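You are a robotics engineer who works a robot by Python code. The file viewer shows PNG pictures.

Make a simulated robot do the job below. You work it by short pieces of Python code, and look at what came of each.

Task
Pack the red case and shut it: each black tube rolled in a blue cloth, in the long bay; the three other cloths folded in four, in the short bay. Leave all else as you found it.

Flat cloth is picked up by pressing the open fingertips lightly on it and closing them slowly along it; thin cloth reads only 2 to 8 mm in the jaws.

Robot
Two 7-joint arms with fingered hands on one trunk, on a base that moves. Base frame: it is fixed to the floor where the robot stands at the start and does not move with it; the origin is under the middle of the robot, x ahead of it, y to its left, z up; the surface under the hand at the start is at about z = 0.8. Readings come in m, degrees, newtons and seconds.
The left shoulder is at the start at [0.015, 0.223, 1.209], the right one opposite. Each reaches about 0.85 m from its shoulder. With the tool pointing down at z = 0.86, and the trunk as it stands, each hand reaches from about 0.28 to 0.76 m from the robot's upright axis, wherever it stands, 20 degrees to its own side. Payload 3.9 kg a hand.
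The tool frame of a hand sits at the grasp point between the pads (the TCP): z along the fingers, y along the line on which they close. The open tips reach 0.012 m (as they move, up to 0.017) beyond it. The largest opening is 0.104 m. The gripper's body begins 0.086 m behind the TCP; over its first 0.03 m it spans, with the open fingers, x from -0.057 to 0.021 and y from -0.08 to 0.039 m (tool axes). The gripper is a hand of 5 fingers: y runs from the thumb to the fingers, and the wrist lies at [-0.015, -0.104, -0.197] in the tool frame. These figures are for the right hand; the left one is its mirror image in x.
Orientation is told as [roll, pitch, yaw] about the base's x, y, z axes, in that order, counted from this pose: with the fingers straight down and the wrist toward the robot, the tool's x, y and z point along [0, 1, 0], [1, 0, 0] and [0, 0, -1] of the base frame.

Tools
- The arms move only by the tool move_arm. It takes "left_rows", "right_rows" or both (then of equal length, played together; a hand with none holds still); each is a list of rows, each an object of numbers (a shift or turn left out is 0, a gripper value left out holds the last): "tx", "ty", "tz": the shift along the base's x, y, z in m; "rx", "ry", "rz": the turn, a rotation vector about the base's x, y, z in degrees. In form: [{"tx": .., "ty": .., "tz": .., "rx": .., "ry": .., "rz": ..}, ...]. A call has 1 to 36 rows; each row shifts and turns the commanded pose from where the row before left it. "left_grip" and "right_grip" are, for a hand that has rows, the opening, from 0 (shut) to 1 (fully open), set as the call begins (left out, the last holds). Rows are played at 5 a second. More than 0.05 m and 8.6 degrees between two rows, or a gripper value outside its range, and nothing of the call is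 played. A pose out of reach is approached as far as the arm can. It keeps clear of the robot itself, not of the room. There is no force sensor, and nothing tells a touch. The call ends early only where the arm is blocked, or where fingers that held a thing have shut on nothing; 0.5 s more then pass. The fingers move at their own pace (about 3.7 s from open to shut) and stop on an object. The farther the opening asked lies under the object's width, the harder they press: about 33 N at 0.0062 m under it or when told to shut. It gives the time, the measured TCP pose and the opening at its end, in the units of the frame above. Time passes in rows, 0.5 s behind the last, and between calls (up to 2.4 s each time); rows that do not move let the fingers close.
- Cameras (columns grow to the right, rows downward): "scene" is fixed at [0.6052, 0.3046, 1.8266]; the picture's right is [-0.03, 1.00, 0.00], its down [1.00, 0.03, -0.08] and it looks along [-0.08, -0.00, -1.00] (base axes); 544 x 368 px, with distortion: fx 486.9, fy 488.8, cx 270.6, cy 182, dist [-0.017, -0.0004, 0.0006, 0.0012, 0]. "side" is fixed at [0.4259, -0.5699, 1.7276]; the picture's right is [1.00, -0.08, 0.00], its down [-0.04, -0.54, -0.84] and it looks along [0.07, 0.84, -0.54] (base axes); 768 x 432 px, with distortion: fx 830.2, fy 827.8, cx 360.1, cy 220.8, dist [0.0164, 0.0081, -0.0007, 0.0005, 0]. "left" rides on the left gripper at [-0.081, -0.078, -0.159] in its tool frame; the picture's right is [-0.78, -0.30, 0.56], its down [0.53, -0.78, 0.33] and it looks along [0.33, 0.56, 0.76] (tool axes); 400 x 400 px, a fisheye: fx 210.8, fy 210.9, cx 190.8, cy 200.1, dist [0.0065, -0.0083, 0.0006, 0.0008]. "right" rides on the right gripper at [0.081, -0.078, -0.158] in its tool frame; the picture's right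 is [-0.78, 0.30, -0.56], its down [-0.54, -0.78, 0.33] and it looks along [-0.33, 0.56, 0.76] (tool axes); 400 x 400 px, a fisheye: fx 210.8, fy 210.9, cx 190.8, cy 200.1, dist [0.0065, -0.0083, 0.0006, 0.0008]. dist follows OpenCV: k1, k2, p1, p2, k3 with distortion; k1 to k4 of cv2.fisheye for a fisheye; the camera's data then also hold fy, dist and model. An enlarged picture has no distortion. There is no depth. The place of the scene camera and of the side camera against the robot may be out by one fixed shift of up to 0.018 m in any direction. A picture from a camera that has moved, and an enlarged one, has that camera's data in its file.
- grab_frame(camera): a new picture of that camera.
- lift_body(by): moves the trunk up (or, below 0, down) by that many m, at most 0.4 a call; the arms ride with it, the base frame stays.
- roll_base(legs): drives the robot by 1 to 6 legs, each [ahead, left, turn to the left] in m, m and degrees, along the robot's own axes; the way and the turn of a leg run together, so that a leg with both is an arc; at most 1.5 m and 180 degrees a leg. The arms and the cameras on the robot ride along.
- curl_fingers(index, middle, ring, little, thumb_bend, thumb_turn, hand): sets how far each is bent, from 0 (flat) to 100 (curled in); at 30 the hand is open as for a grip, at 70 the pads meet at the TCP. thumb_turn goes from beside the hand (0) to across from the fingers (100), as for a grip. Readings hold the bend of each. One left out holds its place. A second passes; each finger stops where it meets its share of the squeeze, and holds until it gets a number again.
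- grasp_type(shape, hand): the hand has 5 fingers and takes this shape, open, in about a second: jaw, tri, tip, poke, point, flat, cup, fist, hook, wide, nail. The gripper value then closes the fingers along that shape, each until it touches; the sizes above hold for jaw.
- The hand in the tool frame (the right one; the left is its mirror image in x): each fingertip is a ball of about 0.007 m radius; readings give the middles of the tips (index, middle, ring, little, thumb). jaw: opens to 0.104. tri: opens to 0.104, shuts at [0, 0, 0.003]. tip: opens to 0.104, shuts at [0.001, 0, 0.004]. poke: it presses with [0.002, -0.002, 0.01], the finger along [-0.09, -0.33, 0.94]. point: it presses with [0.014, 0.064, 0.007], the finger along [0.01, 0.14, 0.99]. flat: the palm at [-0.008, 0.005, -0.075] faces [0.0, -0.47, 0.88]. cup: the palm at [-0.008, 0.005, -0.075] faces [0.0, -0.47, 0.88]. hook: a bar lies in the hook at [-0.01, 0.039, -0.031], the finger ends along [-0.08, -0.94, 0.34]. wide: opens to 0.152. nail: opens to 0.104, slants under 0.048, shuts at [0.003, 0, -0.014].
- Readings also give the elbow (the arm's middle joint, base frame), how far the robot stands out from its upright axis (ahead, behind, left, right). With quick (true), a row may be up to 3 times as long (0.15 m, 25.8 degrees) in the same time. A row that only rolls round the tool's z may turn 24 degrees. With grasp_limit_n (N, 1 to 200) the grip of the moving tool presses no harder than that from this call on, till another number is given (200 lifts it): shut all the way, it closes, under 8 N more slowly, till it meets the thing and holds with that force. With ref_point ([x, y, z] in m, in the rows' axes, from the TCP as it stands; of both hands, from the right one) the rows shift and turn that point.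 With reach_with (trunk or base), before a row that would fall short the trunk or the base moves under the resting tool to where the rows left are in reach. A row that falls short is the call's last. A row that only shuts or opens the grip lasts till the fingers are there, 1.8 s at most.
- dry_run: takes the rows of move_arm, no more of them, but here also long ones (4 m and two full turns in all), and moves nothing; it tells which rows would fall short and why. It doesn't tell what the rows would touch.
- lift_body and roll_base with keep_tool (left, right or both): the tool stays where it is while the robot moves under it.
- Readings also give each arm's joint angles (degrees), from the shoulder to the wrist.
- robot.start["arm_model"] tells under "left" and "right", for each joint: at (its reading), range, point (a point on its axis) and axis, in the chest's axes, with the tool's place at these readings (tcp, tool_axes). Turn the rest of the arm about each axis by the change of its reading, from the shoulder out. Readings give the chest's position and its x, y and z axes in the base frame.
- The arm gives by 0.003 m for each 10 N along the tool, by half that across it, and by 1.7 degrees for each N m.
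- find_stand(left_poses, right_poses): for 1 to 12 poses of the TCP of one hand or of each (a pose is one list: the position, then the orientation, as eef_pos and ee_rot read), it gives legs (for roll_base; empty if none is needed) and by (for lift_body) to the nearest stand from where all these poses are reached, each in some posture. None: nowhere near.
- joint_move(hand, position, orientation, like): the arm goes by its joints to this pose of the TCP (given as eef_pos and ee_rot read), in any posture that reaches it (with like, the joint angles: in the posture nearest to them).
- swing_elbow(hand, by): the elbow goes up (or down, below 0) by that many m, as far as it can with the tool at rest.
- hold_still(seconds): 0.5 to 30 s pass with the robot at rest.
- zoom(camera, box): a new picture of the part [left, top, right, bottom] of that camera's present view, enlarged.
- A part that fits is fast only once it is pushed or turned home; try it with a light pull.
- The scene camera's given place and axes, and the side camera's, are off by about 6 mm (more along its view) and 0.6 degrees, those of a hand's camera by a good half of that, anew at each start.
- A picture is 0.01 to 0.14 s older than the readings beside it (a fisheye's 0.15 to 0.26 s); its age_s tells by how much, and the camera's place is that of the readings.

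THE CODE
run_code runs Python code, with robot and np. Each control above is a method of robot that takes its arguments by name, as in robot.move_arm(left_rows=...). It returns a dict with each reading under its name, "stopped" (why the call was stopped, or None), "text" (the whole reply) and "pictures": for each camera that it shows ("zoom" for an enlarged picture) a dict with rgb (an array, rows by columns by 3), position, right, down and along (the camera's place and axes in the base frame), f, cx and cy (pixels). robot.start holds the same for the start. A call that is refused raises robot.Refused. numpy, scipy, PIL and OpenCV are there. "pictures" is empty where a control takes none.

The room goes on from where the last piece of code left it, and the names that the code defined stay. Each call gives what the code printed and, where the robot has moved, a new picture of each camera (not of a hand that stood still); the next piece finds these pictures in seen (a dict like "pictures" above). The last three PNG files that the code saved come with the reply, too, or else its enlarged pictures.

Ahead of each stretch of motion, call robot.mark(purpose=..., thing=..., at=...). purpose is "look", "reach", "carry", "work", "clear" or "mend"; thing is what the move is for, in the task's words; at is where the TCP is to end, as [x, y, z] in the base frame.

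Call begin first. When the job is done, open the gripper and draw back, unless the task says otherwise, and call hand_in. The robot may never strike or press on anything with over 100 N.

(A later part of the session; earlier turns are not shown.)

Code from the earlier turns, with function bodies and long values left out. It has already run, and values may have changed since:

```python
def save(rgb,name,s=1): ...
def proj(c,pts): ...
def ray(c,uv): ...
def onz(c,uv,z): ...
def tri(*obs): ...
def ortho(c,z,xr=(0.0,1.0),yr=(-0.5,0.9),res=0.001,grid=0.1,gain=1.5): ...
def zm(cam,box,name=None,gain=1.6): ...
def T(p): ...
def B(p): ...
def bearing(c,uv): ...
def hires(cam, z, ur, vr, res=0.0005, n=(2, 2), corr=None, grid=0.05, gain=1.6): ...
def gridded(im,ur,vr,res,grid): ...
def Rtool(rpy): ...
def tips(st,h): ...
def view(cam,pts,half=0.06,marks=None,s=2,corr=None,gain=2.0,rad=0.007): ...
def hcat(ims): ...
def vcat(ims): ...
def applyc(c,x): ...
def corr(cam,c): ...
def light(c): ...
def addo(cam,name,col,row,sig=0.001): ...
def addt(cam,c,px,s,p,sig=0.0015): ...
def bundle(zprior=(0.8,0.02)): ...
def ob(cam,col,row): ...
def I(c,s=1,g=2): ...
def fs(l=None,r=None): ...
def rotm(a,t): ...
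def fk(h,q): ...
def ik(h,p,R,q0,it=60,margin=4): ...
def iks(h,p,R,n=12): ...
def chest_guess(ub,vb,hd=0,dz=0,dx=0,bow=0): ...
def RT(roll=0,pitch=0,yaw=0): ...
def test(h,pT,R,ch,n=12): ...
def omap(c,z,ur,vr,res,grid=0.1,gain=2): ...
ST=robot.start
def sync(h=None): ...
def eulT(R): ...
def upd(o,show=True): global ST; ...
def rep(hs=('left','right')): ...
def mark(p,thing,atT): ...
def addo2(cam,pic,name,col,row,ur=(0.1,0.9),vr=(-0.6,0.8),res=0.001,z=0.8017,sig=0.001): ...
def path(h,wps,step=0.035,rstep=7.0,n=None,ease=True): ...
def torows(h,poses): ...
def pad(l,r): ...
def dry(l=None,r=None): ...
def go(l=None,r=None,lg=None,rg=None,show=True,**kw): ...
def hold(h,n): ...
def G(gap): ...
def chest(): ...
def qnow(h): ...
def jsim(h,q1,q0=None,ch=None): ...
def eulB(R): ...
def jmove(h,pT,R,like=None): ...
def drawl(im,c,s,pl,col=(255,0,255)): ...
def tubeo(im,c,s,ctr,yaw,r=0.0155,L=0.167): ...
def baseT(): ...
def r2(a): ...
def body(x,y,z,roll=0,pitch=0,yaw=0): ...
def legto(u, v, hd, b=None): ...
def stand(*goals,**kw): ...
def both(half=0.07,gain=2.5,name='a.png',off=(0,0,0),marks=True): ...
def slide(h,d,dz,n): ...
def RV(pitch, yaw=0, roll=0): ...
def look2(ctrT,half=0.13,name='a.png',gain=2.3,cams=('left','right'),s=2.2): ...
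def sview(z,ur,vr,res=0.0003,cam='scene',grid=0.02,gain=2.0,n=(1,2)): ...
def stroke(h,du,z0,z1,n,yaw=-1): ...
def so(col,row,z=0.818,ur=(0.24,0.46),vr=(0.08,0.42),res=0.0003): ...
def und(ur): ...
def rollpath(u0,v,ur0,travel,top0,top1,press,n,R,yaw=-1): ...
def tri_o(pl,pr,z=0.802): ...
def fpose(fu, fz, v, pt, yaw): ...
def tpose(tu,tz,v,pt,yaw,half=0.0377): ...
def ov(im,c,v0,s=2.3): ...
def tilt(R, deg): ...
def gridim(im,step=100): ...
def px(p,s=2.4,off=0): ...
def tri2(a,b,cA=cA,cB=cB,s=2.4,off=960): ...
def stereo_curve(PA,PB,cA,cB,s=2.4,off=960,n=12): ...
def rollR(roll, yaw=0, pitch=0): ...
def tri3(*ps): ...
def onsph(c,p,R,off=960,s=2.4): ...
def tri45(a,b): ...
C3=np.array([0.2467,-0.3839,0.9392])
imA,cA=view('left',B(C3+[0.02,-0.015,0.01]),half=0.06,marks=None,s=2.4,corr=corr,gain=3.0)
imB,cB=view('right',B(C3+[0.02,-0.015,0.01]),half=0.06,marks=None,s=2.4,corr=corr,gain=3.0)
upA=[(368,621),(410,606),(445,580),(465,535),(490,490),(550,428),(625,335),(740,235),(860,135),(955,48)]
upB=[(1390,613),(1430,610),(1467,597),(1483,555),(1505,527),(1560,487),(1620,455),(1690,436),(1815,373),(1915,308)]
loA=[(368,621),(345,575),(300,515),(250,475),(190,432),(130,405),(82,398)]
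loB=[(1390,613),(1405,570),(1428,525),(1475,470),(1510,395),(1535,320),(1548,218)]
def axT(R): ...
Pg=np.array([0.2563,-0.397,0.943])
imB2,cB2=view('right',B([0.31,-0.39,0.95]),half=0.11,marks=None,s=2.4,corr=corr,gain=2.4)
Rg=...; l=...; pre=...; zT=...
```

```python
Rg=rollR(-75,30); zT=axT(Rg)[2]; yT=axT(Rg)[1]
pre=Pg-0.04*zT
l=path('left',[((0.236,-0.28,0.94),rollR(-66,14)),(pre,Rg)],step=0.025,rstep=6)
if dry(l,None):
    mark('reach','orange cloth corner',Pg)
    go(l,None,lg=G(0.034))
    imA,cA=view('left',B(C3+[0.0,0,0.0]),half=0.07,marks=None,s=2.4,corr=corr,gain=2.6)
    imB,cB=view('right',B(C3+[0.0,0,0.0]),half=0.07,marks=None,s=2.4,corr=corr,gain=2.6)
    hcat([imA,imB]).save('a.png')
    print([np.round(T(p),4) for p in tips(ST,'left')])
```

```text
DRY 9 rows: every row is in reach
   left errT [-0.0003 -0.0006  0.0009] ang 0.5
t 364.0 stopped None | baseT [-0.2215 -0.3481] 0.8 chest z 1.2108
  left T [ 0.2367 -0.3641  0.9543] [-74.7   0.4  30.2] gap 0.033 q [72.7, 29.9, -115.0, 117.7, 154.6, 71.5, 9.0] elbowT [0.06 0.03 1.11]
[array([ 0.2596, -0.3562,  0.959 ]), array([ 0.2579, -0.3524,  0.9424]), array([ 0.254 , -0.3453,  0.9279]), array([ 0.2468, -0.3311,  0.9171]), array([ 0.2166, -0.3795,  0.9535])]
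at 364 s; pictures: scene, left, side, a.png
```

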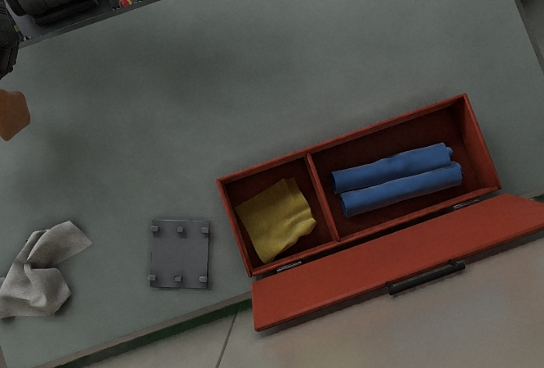

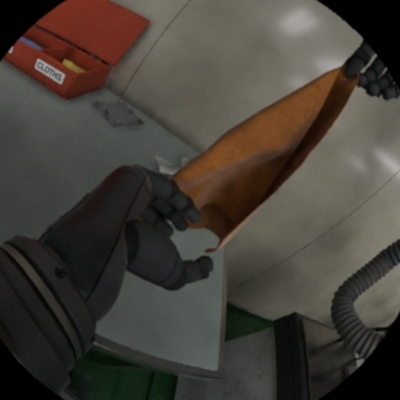

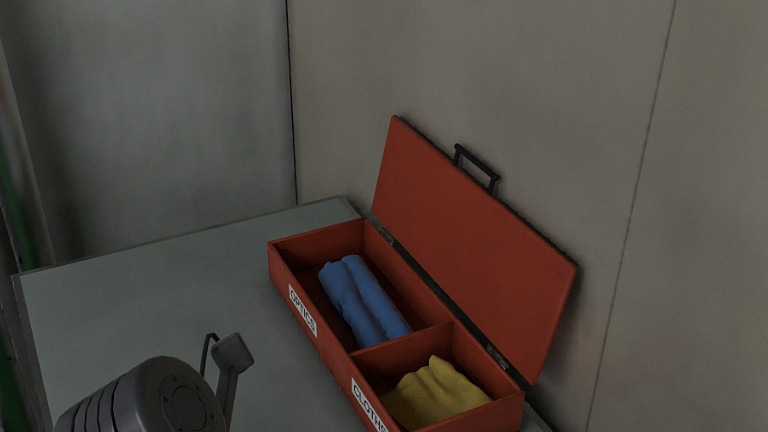

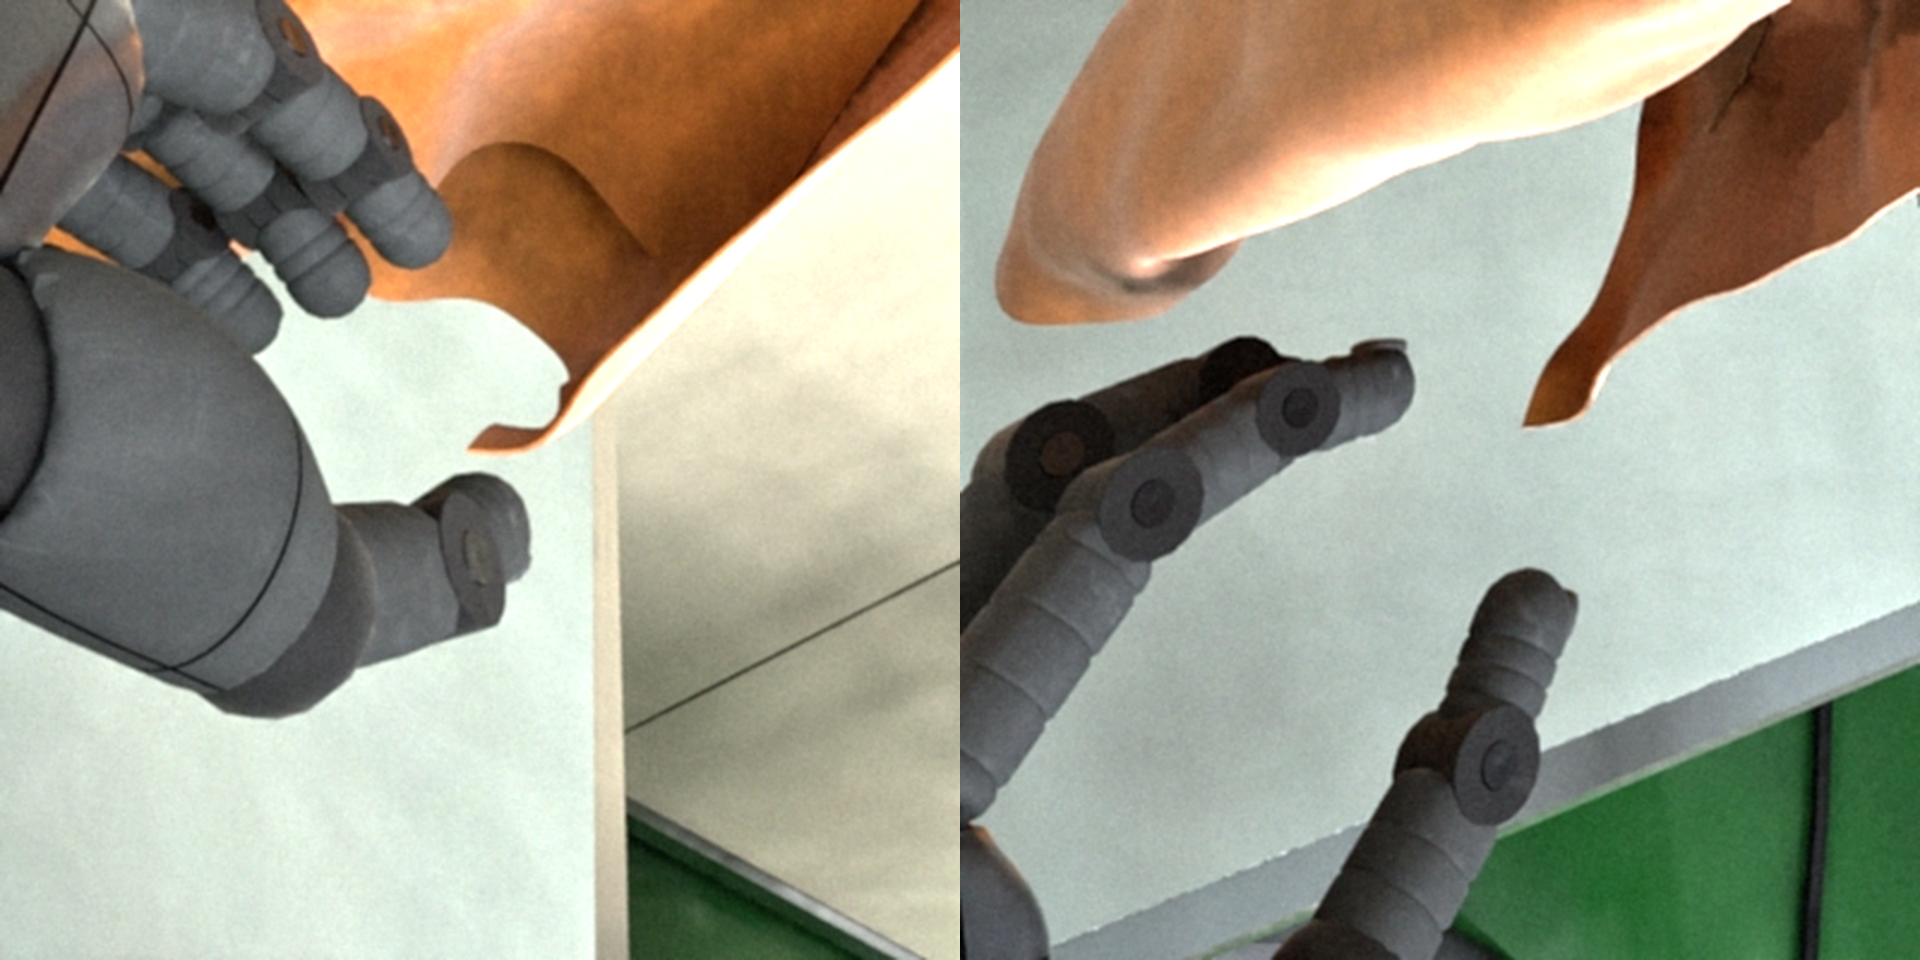

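```python
print('C3',tri2((468,449),(1523,427),cA,cB))
print('kinkU',tri2((540,445),(1585,412),cA,cB))
print('kinkL',tri2((495,425),(1555,355),cA,cB))
print('index',tri2((412,228),(1378,385),cA,cB))
print('thumb',tri2((485,515),(1530,607),cA,cB))
```

```text
C3 (array([ 0.244 , -0.3861,  0.9385]), [0.0007, 0.0007])
kinkU (array([ 0.2447, -0.3947,  0.9472]), [0.001, 0.001])
kinkL (array([ 0.2546, -0.3934,  0.9366]), [0.0012, 0.0012])
index (array([ 0.2598, -0.3568,  0.9585]), [0.001, 0.001])
thumb (array([ 0.2178, -0.379 ,  0.9545]), [0.0012, 0.0012])
at 364 s; pictures: none, as the robot has not moved
```

```python
Pg=np.array([0.2545,-0.400,0.9455])
l=path('left',[(Pg,Rg)],n=4)
go(l,None,show=False)
go(hold('left',7),None,lg=0)
imA,cA=view('left',B(Pg),half=0.07,marks=None,s=2.4,corr=corr,gain=2.6)
imB,cB=view('right',B(Pg),half=0.07,marks=None,s=2.4,corr=corr,gain=2.6)
hcat([imA,imB]).save('a.png')
```

```text
left errT [0.0004 0.0004 0.0004] ang 0.5
t 369.2 stopped None | baseT [-0.2215 -0.3481] 0.8 chest z 1.2108
  left T [ 0.2549 -0.3996  0.9459] [-74.7   0.4  30.1] gap 0.0 q [72.3, 23.1, -113.9, 110.6, 157.1, 70.7, 9.5] elbowT [ 0.08 -0.01  1.1 ]
at 370 s; pictures: scene, left, side, a.png
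```

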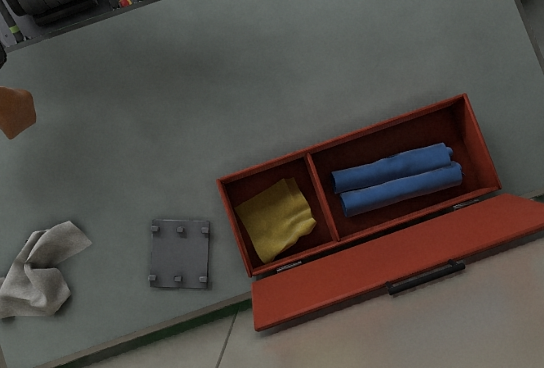

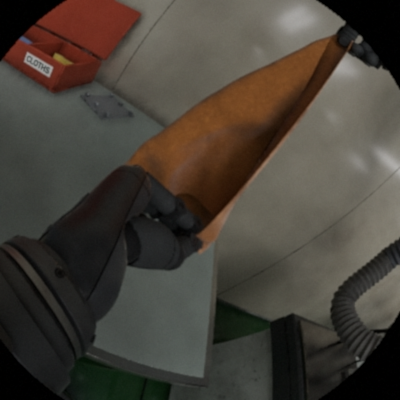

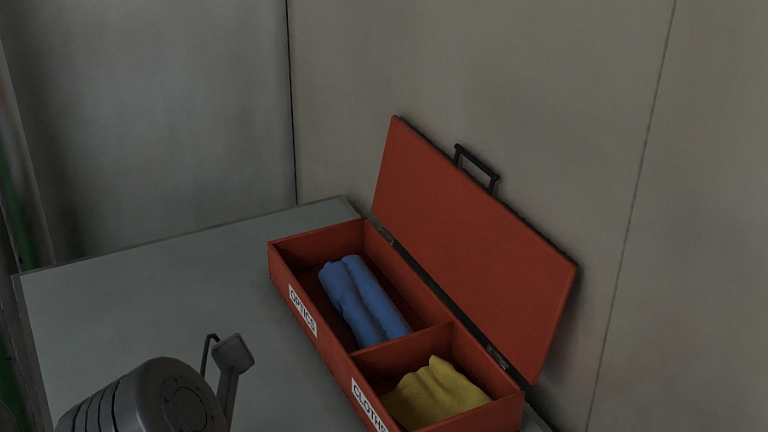

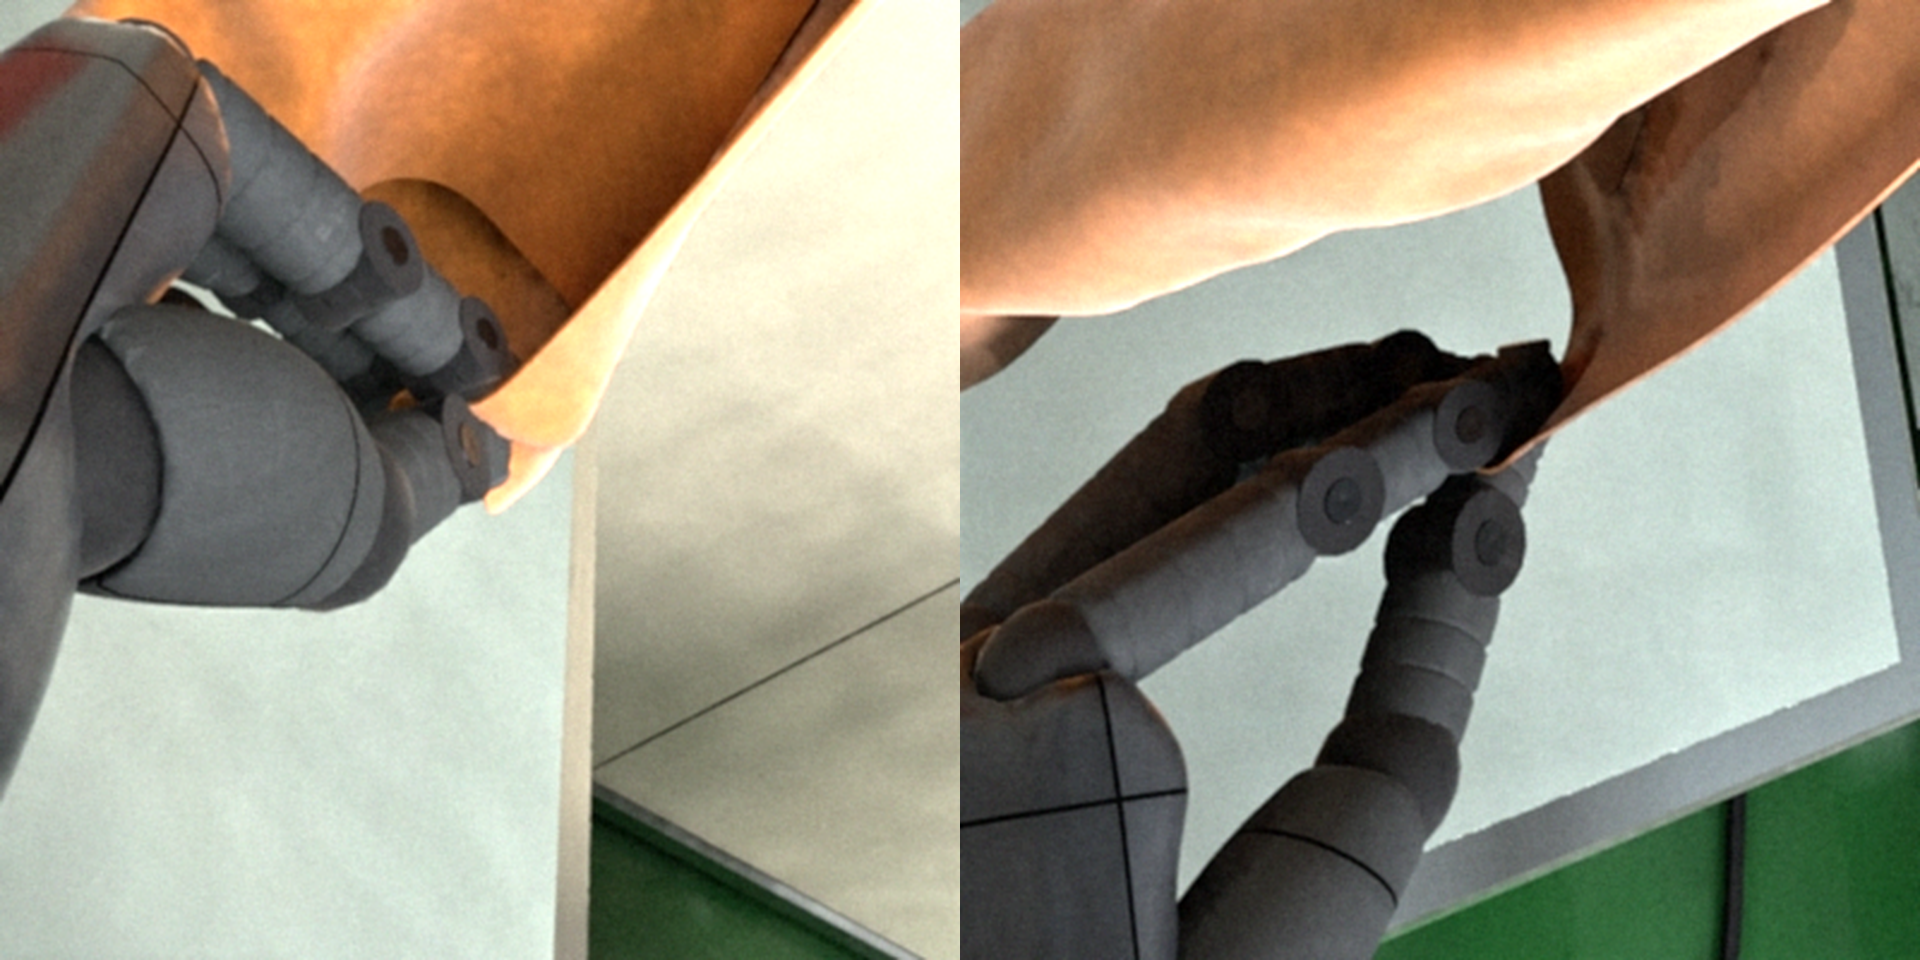

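```python
sync()
from scipy.spatial.transform import Rotation as Rot, Slerp
def ease(n): 
    s=np.linspace(0,1,n+1)[1:]; return 0.5*s+0.5*(3*s**2-2*s**3)
R0=np.array([0.315,-0.385,1.185]); R1=np.array([0.335,-0.385,1.115])
wl=[];wr=[]
for s in np.linspace(0,1,7)[1:]:
    th=np.radians(-3.5+93.5*s); du=-0.06+0.02*s
    r=0.245-0.012*min(1,s*3)
    rr=np.sqrt(r*r-du*du)
    pr=R0+(R1-R0)*s
    pl=pr+[du,rr*np.sin(th),-rr*np.cos(th)]
    wl.append((pl,rollR(-75+55*s,30-30*s))); wr.append((pr,rollR(0,-35)))
l=path('left',wl,n=16); r=path('right',wr,n=16)
print(np.round([w[0] for w in wl],3))
if dry(l,r):
    mark('work','orange cloth',wl[-1][0])
    go(l,r)
    imA,cA=view('left',B([0.32,-0.29,0.97]),half=0.2,marks=None,s=2.4,corr=corr,gain=2.2)
    imB,cB=view('right',B([0.32,-0.29,0.97]),half=0.2,marks=None,s=2.4,corr=corr,gain=2.2)
    hcat([imA,imB]).save('a.png')
```

```text
Traceback (most recent call last):
  File "code138", line 14, in <module>
    l=path('left',wl,n=16); r=path('right',wr,n=16)
  File "code15", line 17, in path
    ang=np.degrees(Rot.from_matrix(Rs[i]@Rs[i-1].T).magnitude())
                   ~~~~~~~~~~~~~~~^^^^^^^^^^^^^^^^^
ValueError: Expected `matrix` to have shape (3, 3) or (N, 3, 3), got (3,)
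at 370 s; pictures: none, as the robot has not moved
```

```python
R0=np.array([[0,1,0],[1,0,0],[0,0,-1.0]]).T
print(np.abs(rollR(-75,30)-Rg).max())
assert np.abs(rollR(-75,30)-Rg).max()<1e-6
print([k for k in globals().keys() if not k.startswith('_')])
pR0=np.array([0.315,-0.385,1.185]); pR1=np.array([0.335,-0.385,1.115])
wl=[];wr=[]
for s_ in np.linspace(0,1,7)[1:]:
    th=np.radians(-3.5+93.5*s_); du=-0.06+0.02*s_
    r_=0.245-0.012*min(1,s_*3)
    rr=np.sqrt(r_*r_-du*du)
    pr=pR0+(pR1-pR0)*s_
    pl=pr+[du,rr*np.sin(th),-rr*np.cos(th)]
    wl.append((pl,rollR(-75+55*s_,30-30*s_))); wr.append((pr,rollR(0,-35)))
l=path('left',wl,n=16); r=path('right',wr,n=16)
print(np.round([w[0] for w in wl],3))
ok=dry(l,r)
print(l[:2], r[:2])
```

```text
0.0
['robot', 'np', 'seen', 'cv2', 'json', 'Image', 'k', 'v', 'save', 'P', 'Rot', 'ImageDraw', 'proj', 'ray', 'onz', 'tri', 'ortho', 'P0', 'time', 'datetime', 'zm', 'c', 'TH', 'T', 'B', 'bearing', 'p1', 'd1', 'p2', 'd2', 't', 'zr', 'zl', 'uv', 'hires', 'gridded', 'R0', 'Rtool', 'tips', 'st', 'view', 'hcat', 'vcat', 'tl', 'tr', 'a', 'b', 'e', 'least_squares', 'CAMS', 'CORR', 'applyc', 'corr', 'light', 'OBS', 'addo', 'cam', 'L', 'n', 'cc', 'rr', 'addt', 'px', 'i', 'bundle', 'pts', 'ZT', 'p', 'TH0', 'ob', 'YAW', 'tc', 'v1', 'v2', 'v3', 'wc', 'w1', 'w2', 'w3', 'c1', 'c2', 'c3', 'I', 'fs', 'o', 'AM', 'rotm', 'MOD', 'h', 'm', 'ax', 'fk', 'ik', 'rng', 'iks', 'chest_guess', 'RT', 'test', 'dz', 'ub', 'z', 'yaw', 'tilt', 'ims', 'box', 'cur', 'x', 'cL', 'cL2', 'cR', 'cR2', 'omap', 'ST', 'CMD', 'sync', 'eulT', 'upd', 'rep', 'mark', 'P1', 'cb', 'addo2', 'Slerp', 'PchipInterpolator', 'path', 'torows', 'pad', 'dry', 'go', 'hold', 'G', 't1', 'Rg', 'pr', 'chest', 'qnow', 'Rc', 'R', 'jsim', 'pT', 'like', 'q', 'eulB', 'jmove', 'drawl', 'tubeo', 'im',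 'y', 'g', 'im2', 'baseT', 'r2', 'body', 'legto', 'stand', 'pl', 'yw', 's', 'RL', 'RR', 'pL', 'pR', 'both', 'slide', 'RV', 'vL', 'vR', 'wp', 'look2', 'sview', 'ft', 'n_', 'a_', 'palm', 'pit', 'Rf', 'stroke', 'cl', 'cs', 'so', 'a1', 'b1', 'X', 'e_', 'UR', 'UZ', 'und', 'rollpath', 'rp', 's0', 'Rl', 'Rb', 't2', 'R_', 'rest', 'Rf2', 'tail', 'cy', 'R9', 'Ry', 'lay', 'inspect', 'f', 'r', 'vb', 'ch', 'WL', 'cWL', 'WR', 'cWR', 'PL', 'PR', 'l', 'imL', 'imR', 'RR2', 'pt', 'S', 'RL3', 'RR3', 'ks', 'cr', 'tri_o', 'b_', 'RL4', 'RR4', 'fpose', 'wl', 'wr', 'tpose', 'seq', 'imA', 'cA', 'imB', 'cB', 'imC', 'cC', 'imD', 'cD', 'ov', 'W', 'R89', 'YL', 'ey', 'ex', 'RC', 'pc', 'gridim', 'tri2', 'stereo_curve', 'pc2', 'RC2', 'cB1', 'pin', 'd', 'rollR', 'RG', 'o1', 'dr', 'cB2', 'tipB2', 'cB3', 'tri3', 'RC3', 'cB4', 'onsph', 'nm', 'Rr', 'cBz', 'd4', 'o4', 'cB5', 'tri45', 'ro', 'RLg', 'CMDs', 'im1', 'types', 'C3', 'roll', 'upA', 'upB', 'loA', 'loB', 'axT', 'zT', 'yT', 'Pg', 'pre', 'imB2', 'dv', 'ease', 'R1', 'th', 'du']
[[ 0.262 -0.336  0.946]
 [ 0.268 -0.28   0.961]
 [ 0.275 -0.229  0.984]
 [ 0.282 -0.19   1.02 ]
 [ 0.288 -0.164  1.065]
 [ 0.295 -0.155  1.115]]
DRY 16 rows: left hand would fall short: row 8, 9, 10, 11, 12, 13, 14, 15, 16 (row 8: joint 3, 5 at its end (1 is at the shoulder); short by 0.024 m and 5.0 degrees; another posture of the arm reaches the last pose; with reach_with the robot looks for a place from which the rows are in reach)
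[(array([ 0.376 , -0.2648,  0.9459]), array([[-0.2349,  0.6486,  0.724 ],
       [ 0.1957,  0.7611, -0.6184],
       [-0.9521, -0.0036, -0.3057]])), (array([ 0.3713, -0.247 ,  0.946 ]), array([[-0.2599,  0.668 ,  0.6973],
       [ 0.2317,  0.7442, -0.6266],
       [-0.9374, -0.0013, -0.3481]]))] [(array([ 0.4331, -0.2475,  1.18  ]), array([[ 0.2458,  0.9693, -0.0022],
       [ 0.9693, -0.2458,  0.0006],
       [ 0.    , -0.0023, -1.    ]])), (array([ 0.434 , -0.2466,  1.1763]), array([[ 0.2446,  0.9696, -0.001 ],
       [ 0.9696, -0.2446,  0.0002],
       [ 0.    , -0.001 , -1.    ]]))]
at 370 s; pictures: scene, side
```

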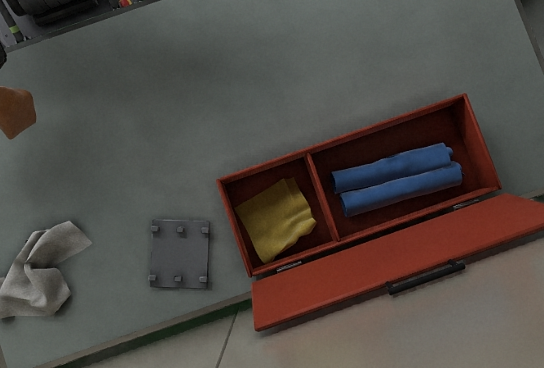

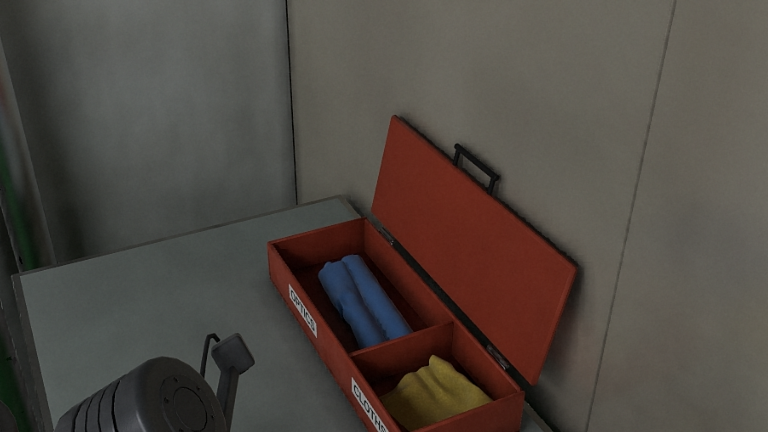

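```python
def mk(rolls,yaws):
    wl=[];wr=[]
    for k_,s_ in enumerate(np.linspace(0,1,7)[1:]):
        th=np.radians(-3.5+93.5*s_); du=-0.06+0.02*s_
        r_=0.245-0.012*min(1,s_*3)
        rr=np.sqrt(r_*r_-du*du)
        pr=pR0+(pR1-pR0)*s_
        pl=pr+[du,rr*np.sin(th),-rr*np.cos(th)]
        wl.append((pl,rollR(rolls[k_],yaws[k_]))); wr.append((pr,rollR(0,-35)))
    return path('left',wl,n=18),path('right',wr,n=18),wl
for rolls,yaws in [([-72,-66,-57,-46,-34,-22],[20,8,-4,-12,-18,-20]),([-72,-66,-57,-46,-34,-22],[18,2,-12,-22,-28,-30]),([-74,-70,-62,-52,-42,-32],[20,8,-2,-8,-12,-15])]:
    l,r,wl=mk(rolls,yaws); ok=dry(l,r)
```

```text
DRY 18 rows: every row is in reach
DRY 18 rows: every row is in reach
DRY 18 rows: every row is in reach
at 370 s; pictures: scene, side
```

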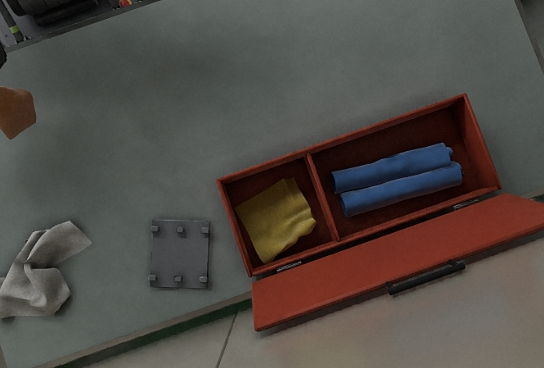

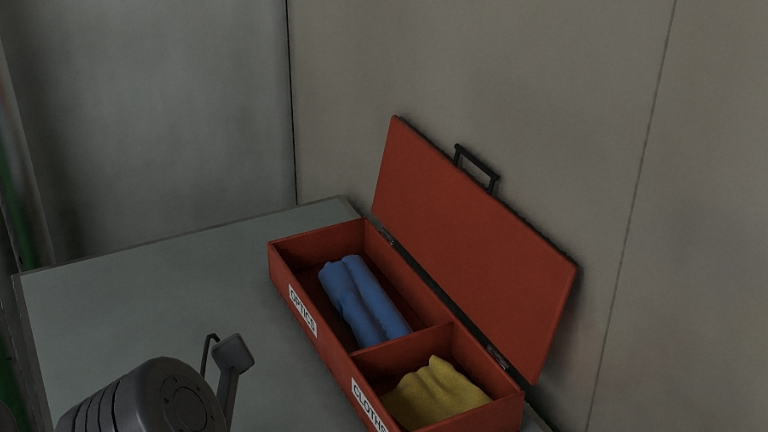

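```python
l,r,wl=mk([-72,-66,-57,-46,-34,-22],[20,8,-4,-12,-18,-20])
mark('work','orange cloth',wl[-1][0])
go(l,r)
imA,cA=view('left',B([0.32,-0.29,0.97]),half=0.2,marks=None,s=2.4,corr=corr,gain=2.2)
imB,cB=view('right',B([0.32,-0.29,0.97]),half=0.2,marks=None,s=2.4,corr=corr,gain=2.2)
hcat([imA,imB]).save('a.png')
```

```text
left errT [-0.0004  0.0008 -0.0005] ang 0.1
   right errT [0.0001 0.0024 0.    ] ang 0.5
t 373.6 stopped None | baseT [-0.2215 -0.3481] 0.8 chest z 1.2112
  left T [ 0.2946 -0.1547  1.1145] [-22.1  -0.1 -20. ] gap 0.0 q [120.3, 53.0, -116.2, 96.2, 115.2, -44.5, 21.4] elbowT [-0.03  0.13  1.31]
  right T [ 0.3351 -0.3826  1.115 ] [  0.2  -0.1 -34.6] gap 0.0 q [111.0, 11.5, -100.3, 80.0, 73.9, -95.0, 101.1] elbowT [ 0.1  -0.61  1.32]
at 374 s; pictures: scene, right, left, side, a.png
```

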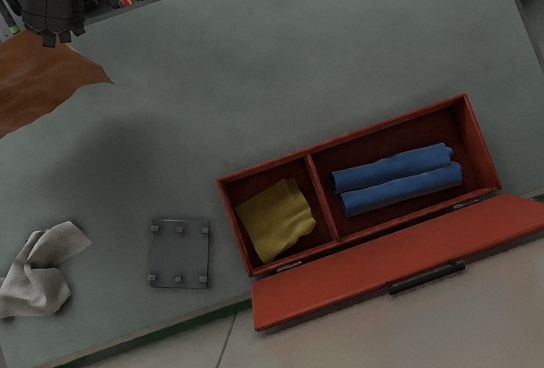

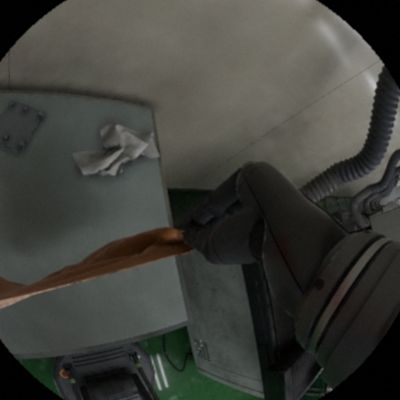

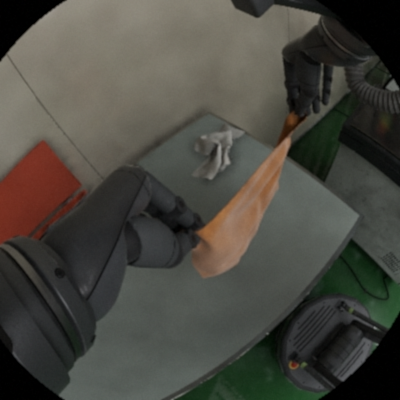

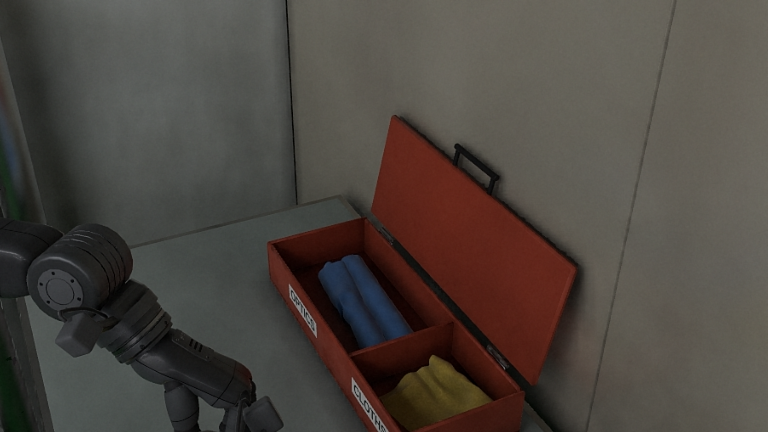

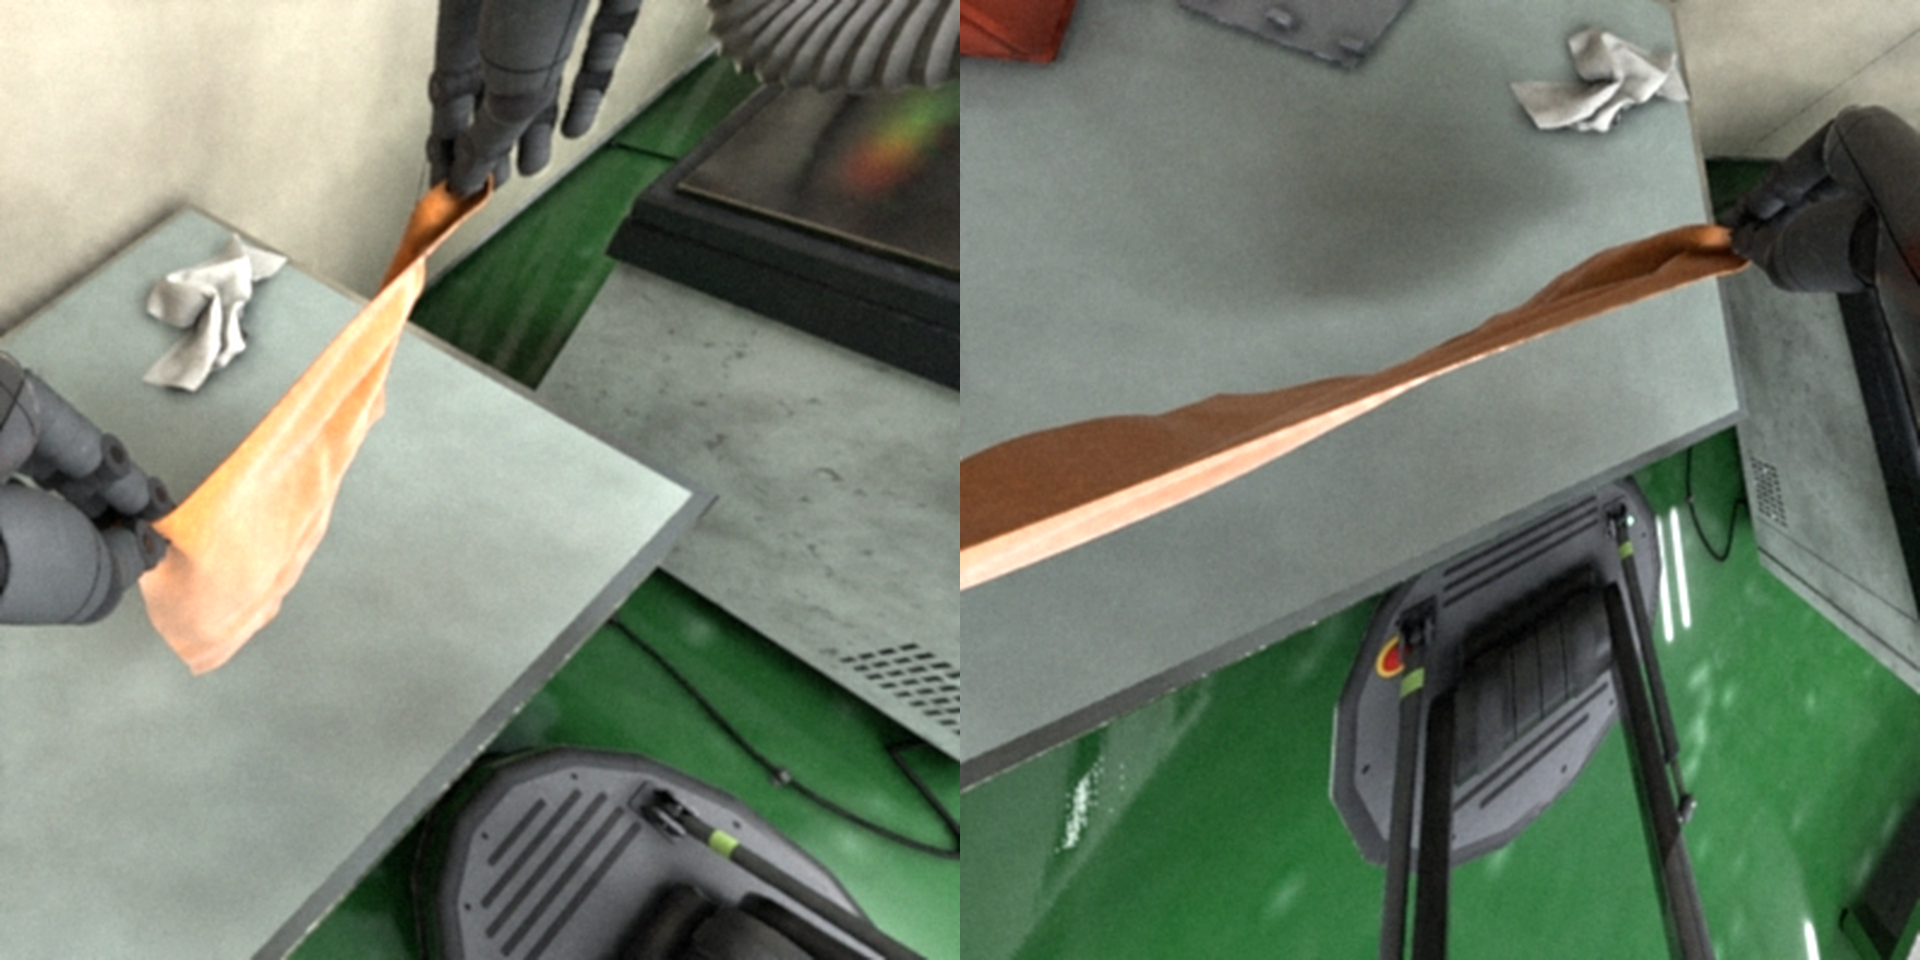

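```python
imS,cS=view('scene',B([0.32,-0.22,0.92]),half=0.12,marks=None,s=2.4,corr=corr,gain=2.2)
imA2,cA2=view('left',B([0.32,-0.27,0.87]),half=0.14,marks=None,s=2.4,corr=corr,gain=1.7)
hcat([imA2,imS]).save('a.png')
print(tri2((383,412),(1220,395),cA,cB))
print(imS.size)
```

```text
(array([ 0.2911, -0.2311,  1.1378]), [0.0238, 0.0238])
(1305, 890)
at 377 s; pictures: none, as the robot has not moved
```

View a.png

```text
The path a.png is not an absolute path, it should start with `/`. Maybe you meant /a.png?
```

```python
imA2.save('a.png'); imS.save('b.png')
```

```text
at 377 s; pictures: a.png, b.png
```

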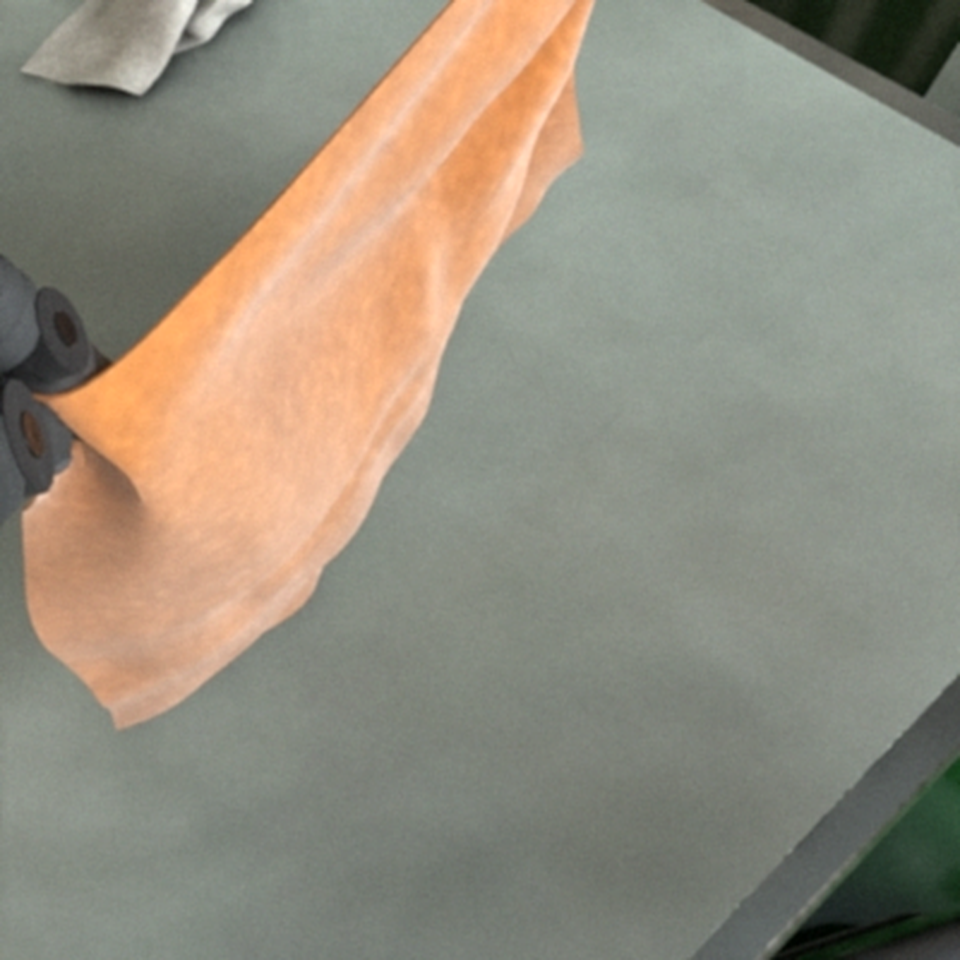

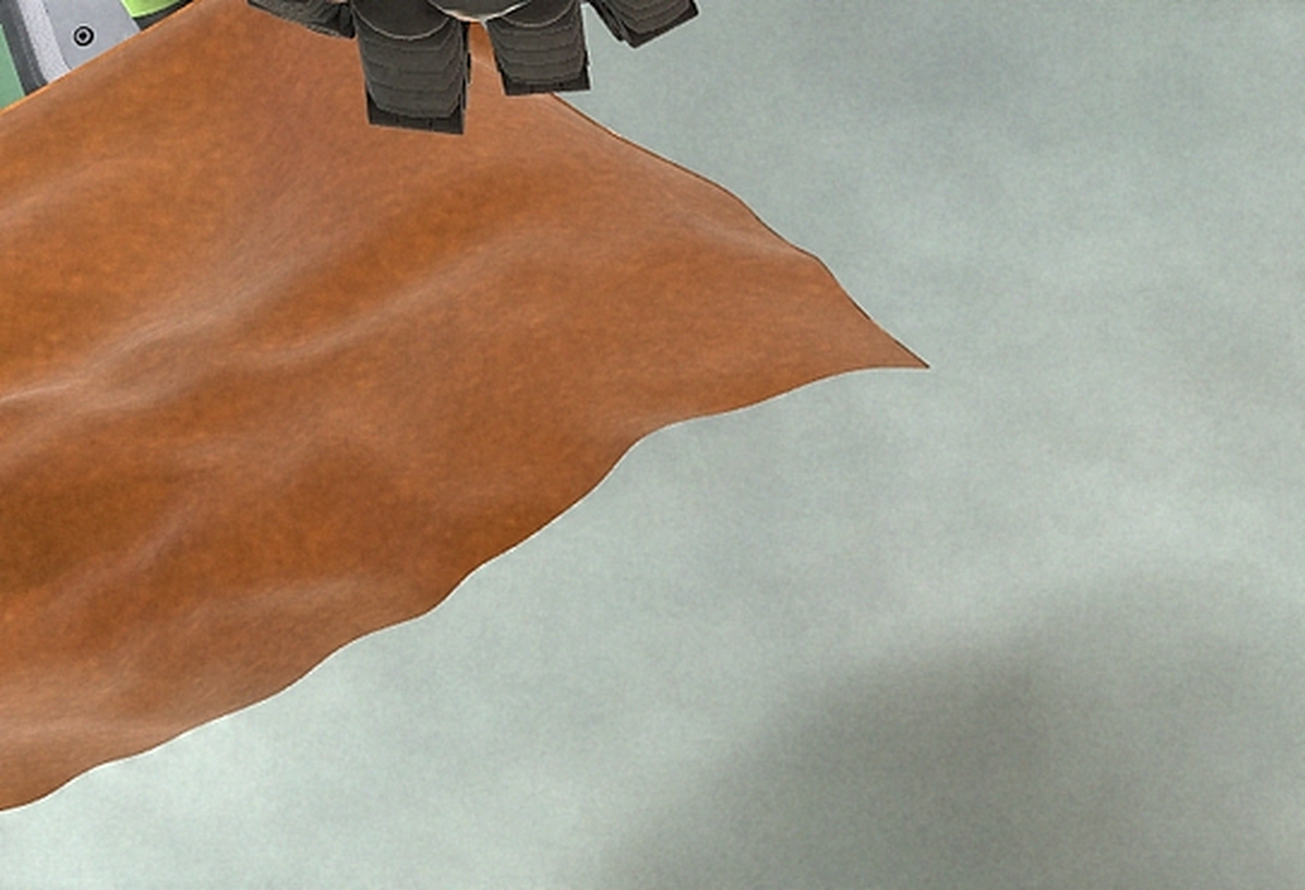

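```python
print('C4',tri2((118,729),(929,367),cA2,cS,2.4,0))
for z in (0.83,0.85,0.87): print(z,np.round(T(onz(cA2,px((583,152)),z)),3), np.round(T(onz(cS,px((0,810)),z)),3),np.round(T(onz(cS,px((430,612)),z)),3),np.round(T(onz(cS,px((645,435)),z)),3))
print('C2',tri2((383,412),(1520,310),cA,cB),tri2((383,412),(1480,330),cA,cB))
```

```text
C4 (array([ 0.3115, -0.1304,  0.8639]), [0.0003, 0.0003])
0.83 [[ 0.365 -0.424  0.83 ]] [[ 0.332 -0.412  0.83 ]] [[ 0.319 -0.286  0.83 ]] [[ 0.291 -0.216  0.83 ]]
0.85 [[ 0.359 -0.412  0.85 ]] [[ 0.339 -0.402  0.85 ]] [[ 0.326 -0.279  0.85 ]] [[ 0.299 -0.211  0.85 ]]
0.87 [[ 0.352 -0.4    0.87 ]] [[ 0.346 -0.392  0.87 ]] [[ 0.333 -0.272  0.87 ]] [[ 0.307 -0.205  0.87 ]]
C2 (array([ 0.3116, -0.2906,  1.0408]), [0.0129, 0.0129]) (array([ 0.304 , -0.274 ,  1.0675]), [0.0142, 0.0142])
at 377 s; pictures: none, as the robot has not moved
```

```python
sync()
pL0=np.array([0.295,-0.155,1.115]); pR0=np.array([0.335,-0.385,1.115])
dd=np.array([0.985,0.172,0])
seq=[(0.005,1.072),(0.025,1.049),(0.062,1.030),(0.103,0.992),(0.135,0.958),(0.158,0.936)]
wl=[];wr=[]
for k_,(s_,z_) in enumerate(seq):
    f_=(k_+1)/len(seq)
    a_=pL0+dd*s_; a_[2]=z_; b_=pR0+dd*s_; b_[2]=z_
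    wl.append((a_,rollR(-22+7*f_,-20+5*f_,-8*f_))); wr.append((b_,rollR(0,-35+5*f_,-8*f_)))
l=path('left',wl,n=18); r=path('right',wr,n=18)
if dry(l,r):
    mark('work','orange cloth',wr[-1][0])
    go(l,r)
    imA,cA=view('left',B([0.42,-0.25,0.82]),half=0.17,marks=None,s=2.4,corr=corr,gain=2.0)
    imB,cB=view('right',B([0.42,-0.25,0.82]),half=0.17,marks=None,s=2.4,corr=corr,gain=2.0)
    hcat([imA,imB]).save('a.png')
```

```text
DRY 18 rows: right hand would fall short: row 18 (row 18: the arm is stretched; short by 0.008 m and 0.0 degrees; the last pose is in reach with the trunk moved by -0.05 m; with reach_with the robot looks for a place from which the rows are in reach)
at 380 s; pictures: scene, side
```

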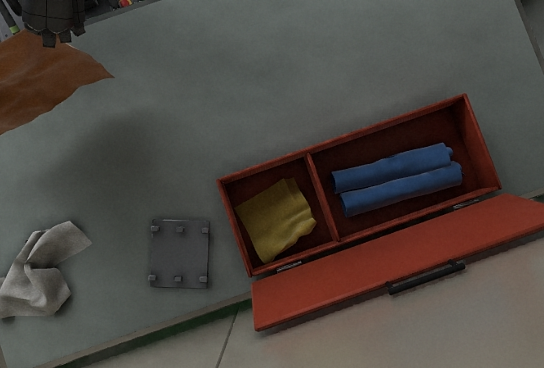

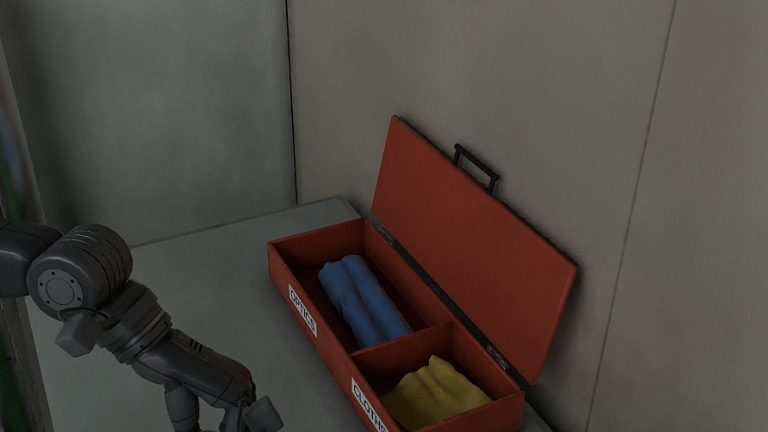

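```python
seq=[(-0.03,1.085),(-0.035,1.062),(-0.015,1.049),(0.022,1.030),(0.063,0.992),(0.095,0.958),(0.118,0.936)]
wl=[];wr=[]
for k_,(s_,z_) in enumerate(seq):
    f_=(k_+1)/len(seq)
    a_=pL0+dd*s_; a_[2]=z_; b_=pR0+dd*s_; b_[2]=z_
    wl.append((a_,rollR(-22+7*f_,-20+5*f_,-8*f_))); wr.append((b_,rollR(0,-35+5*f_,-10*f_)))
l=path('left',wl,n=22); r=path('right',wr,n=22)
if dry(l,r):
    mark('work','orange cloth',wr[-1][0])
    go(l,r)
    imA,cA=view('left',B([0.38,-0.25,0.82]),half=0.17,marks=None,s=2.4,corr=corr,gain=2.0)
    imB,cB=view('right',B([0.38,-0.25,0.82]),half=0.17,marks=None,s=2.4,corr=corr,gain=2.0)
    hcat([imA,imB]).save('a.png')
```

```text
DRY 22 rows: every row is in reach
   left errT [ 0.0001 -0.0015  0.0012] ang 0.4
   right errT [-0.0003  0.0004  0.0002] ang 0.3
t 387.4 stopped None | baseT [-0.2215 -0.3481] 0.8 chest z 1.2101
  left T [ 0.4114 -0.1362  0.9372] [-15.5  -7.7 -13.1] gap 0.0 q [95.7, 40.4, -117.5, 74.5, 100.0, -20.5, 21.7] elbowT [0.05 0.08 1.22]
  right T [ 0.4509 -0.3643  0.9362] [ -0.   -9.8 -30.2] gap 0.0 q [88.9, -3.7, -109.3, 46.8, 52.9, -72.5, 95.1] elbowT [ 0.12 -0.52  1.19]
at 388 s; pictures: scene, right, left, side, a.png
```

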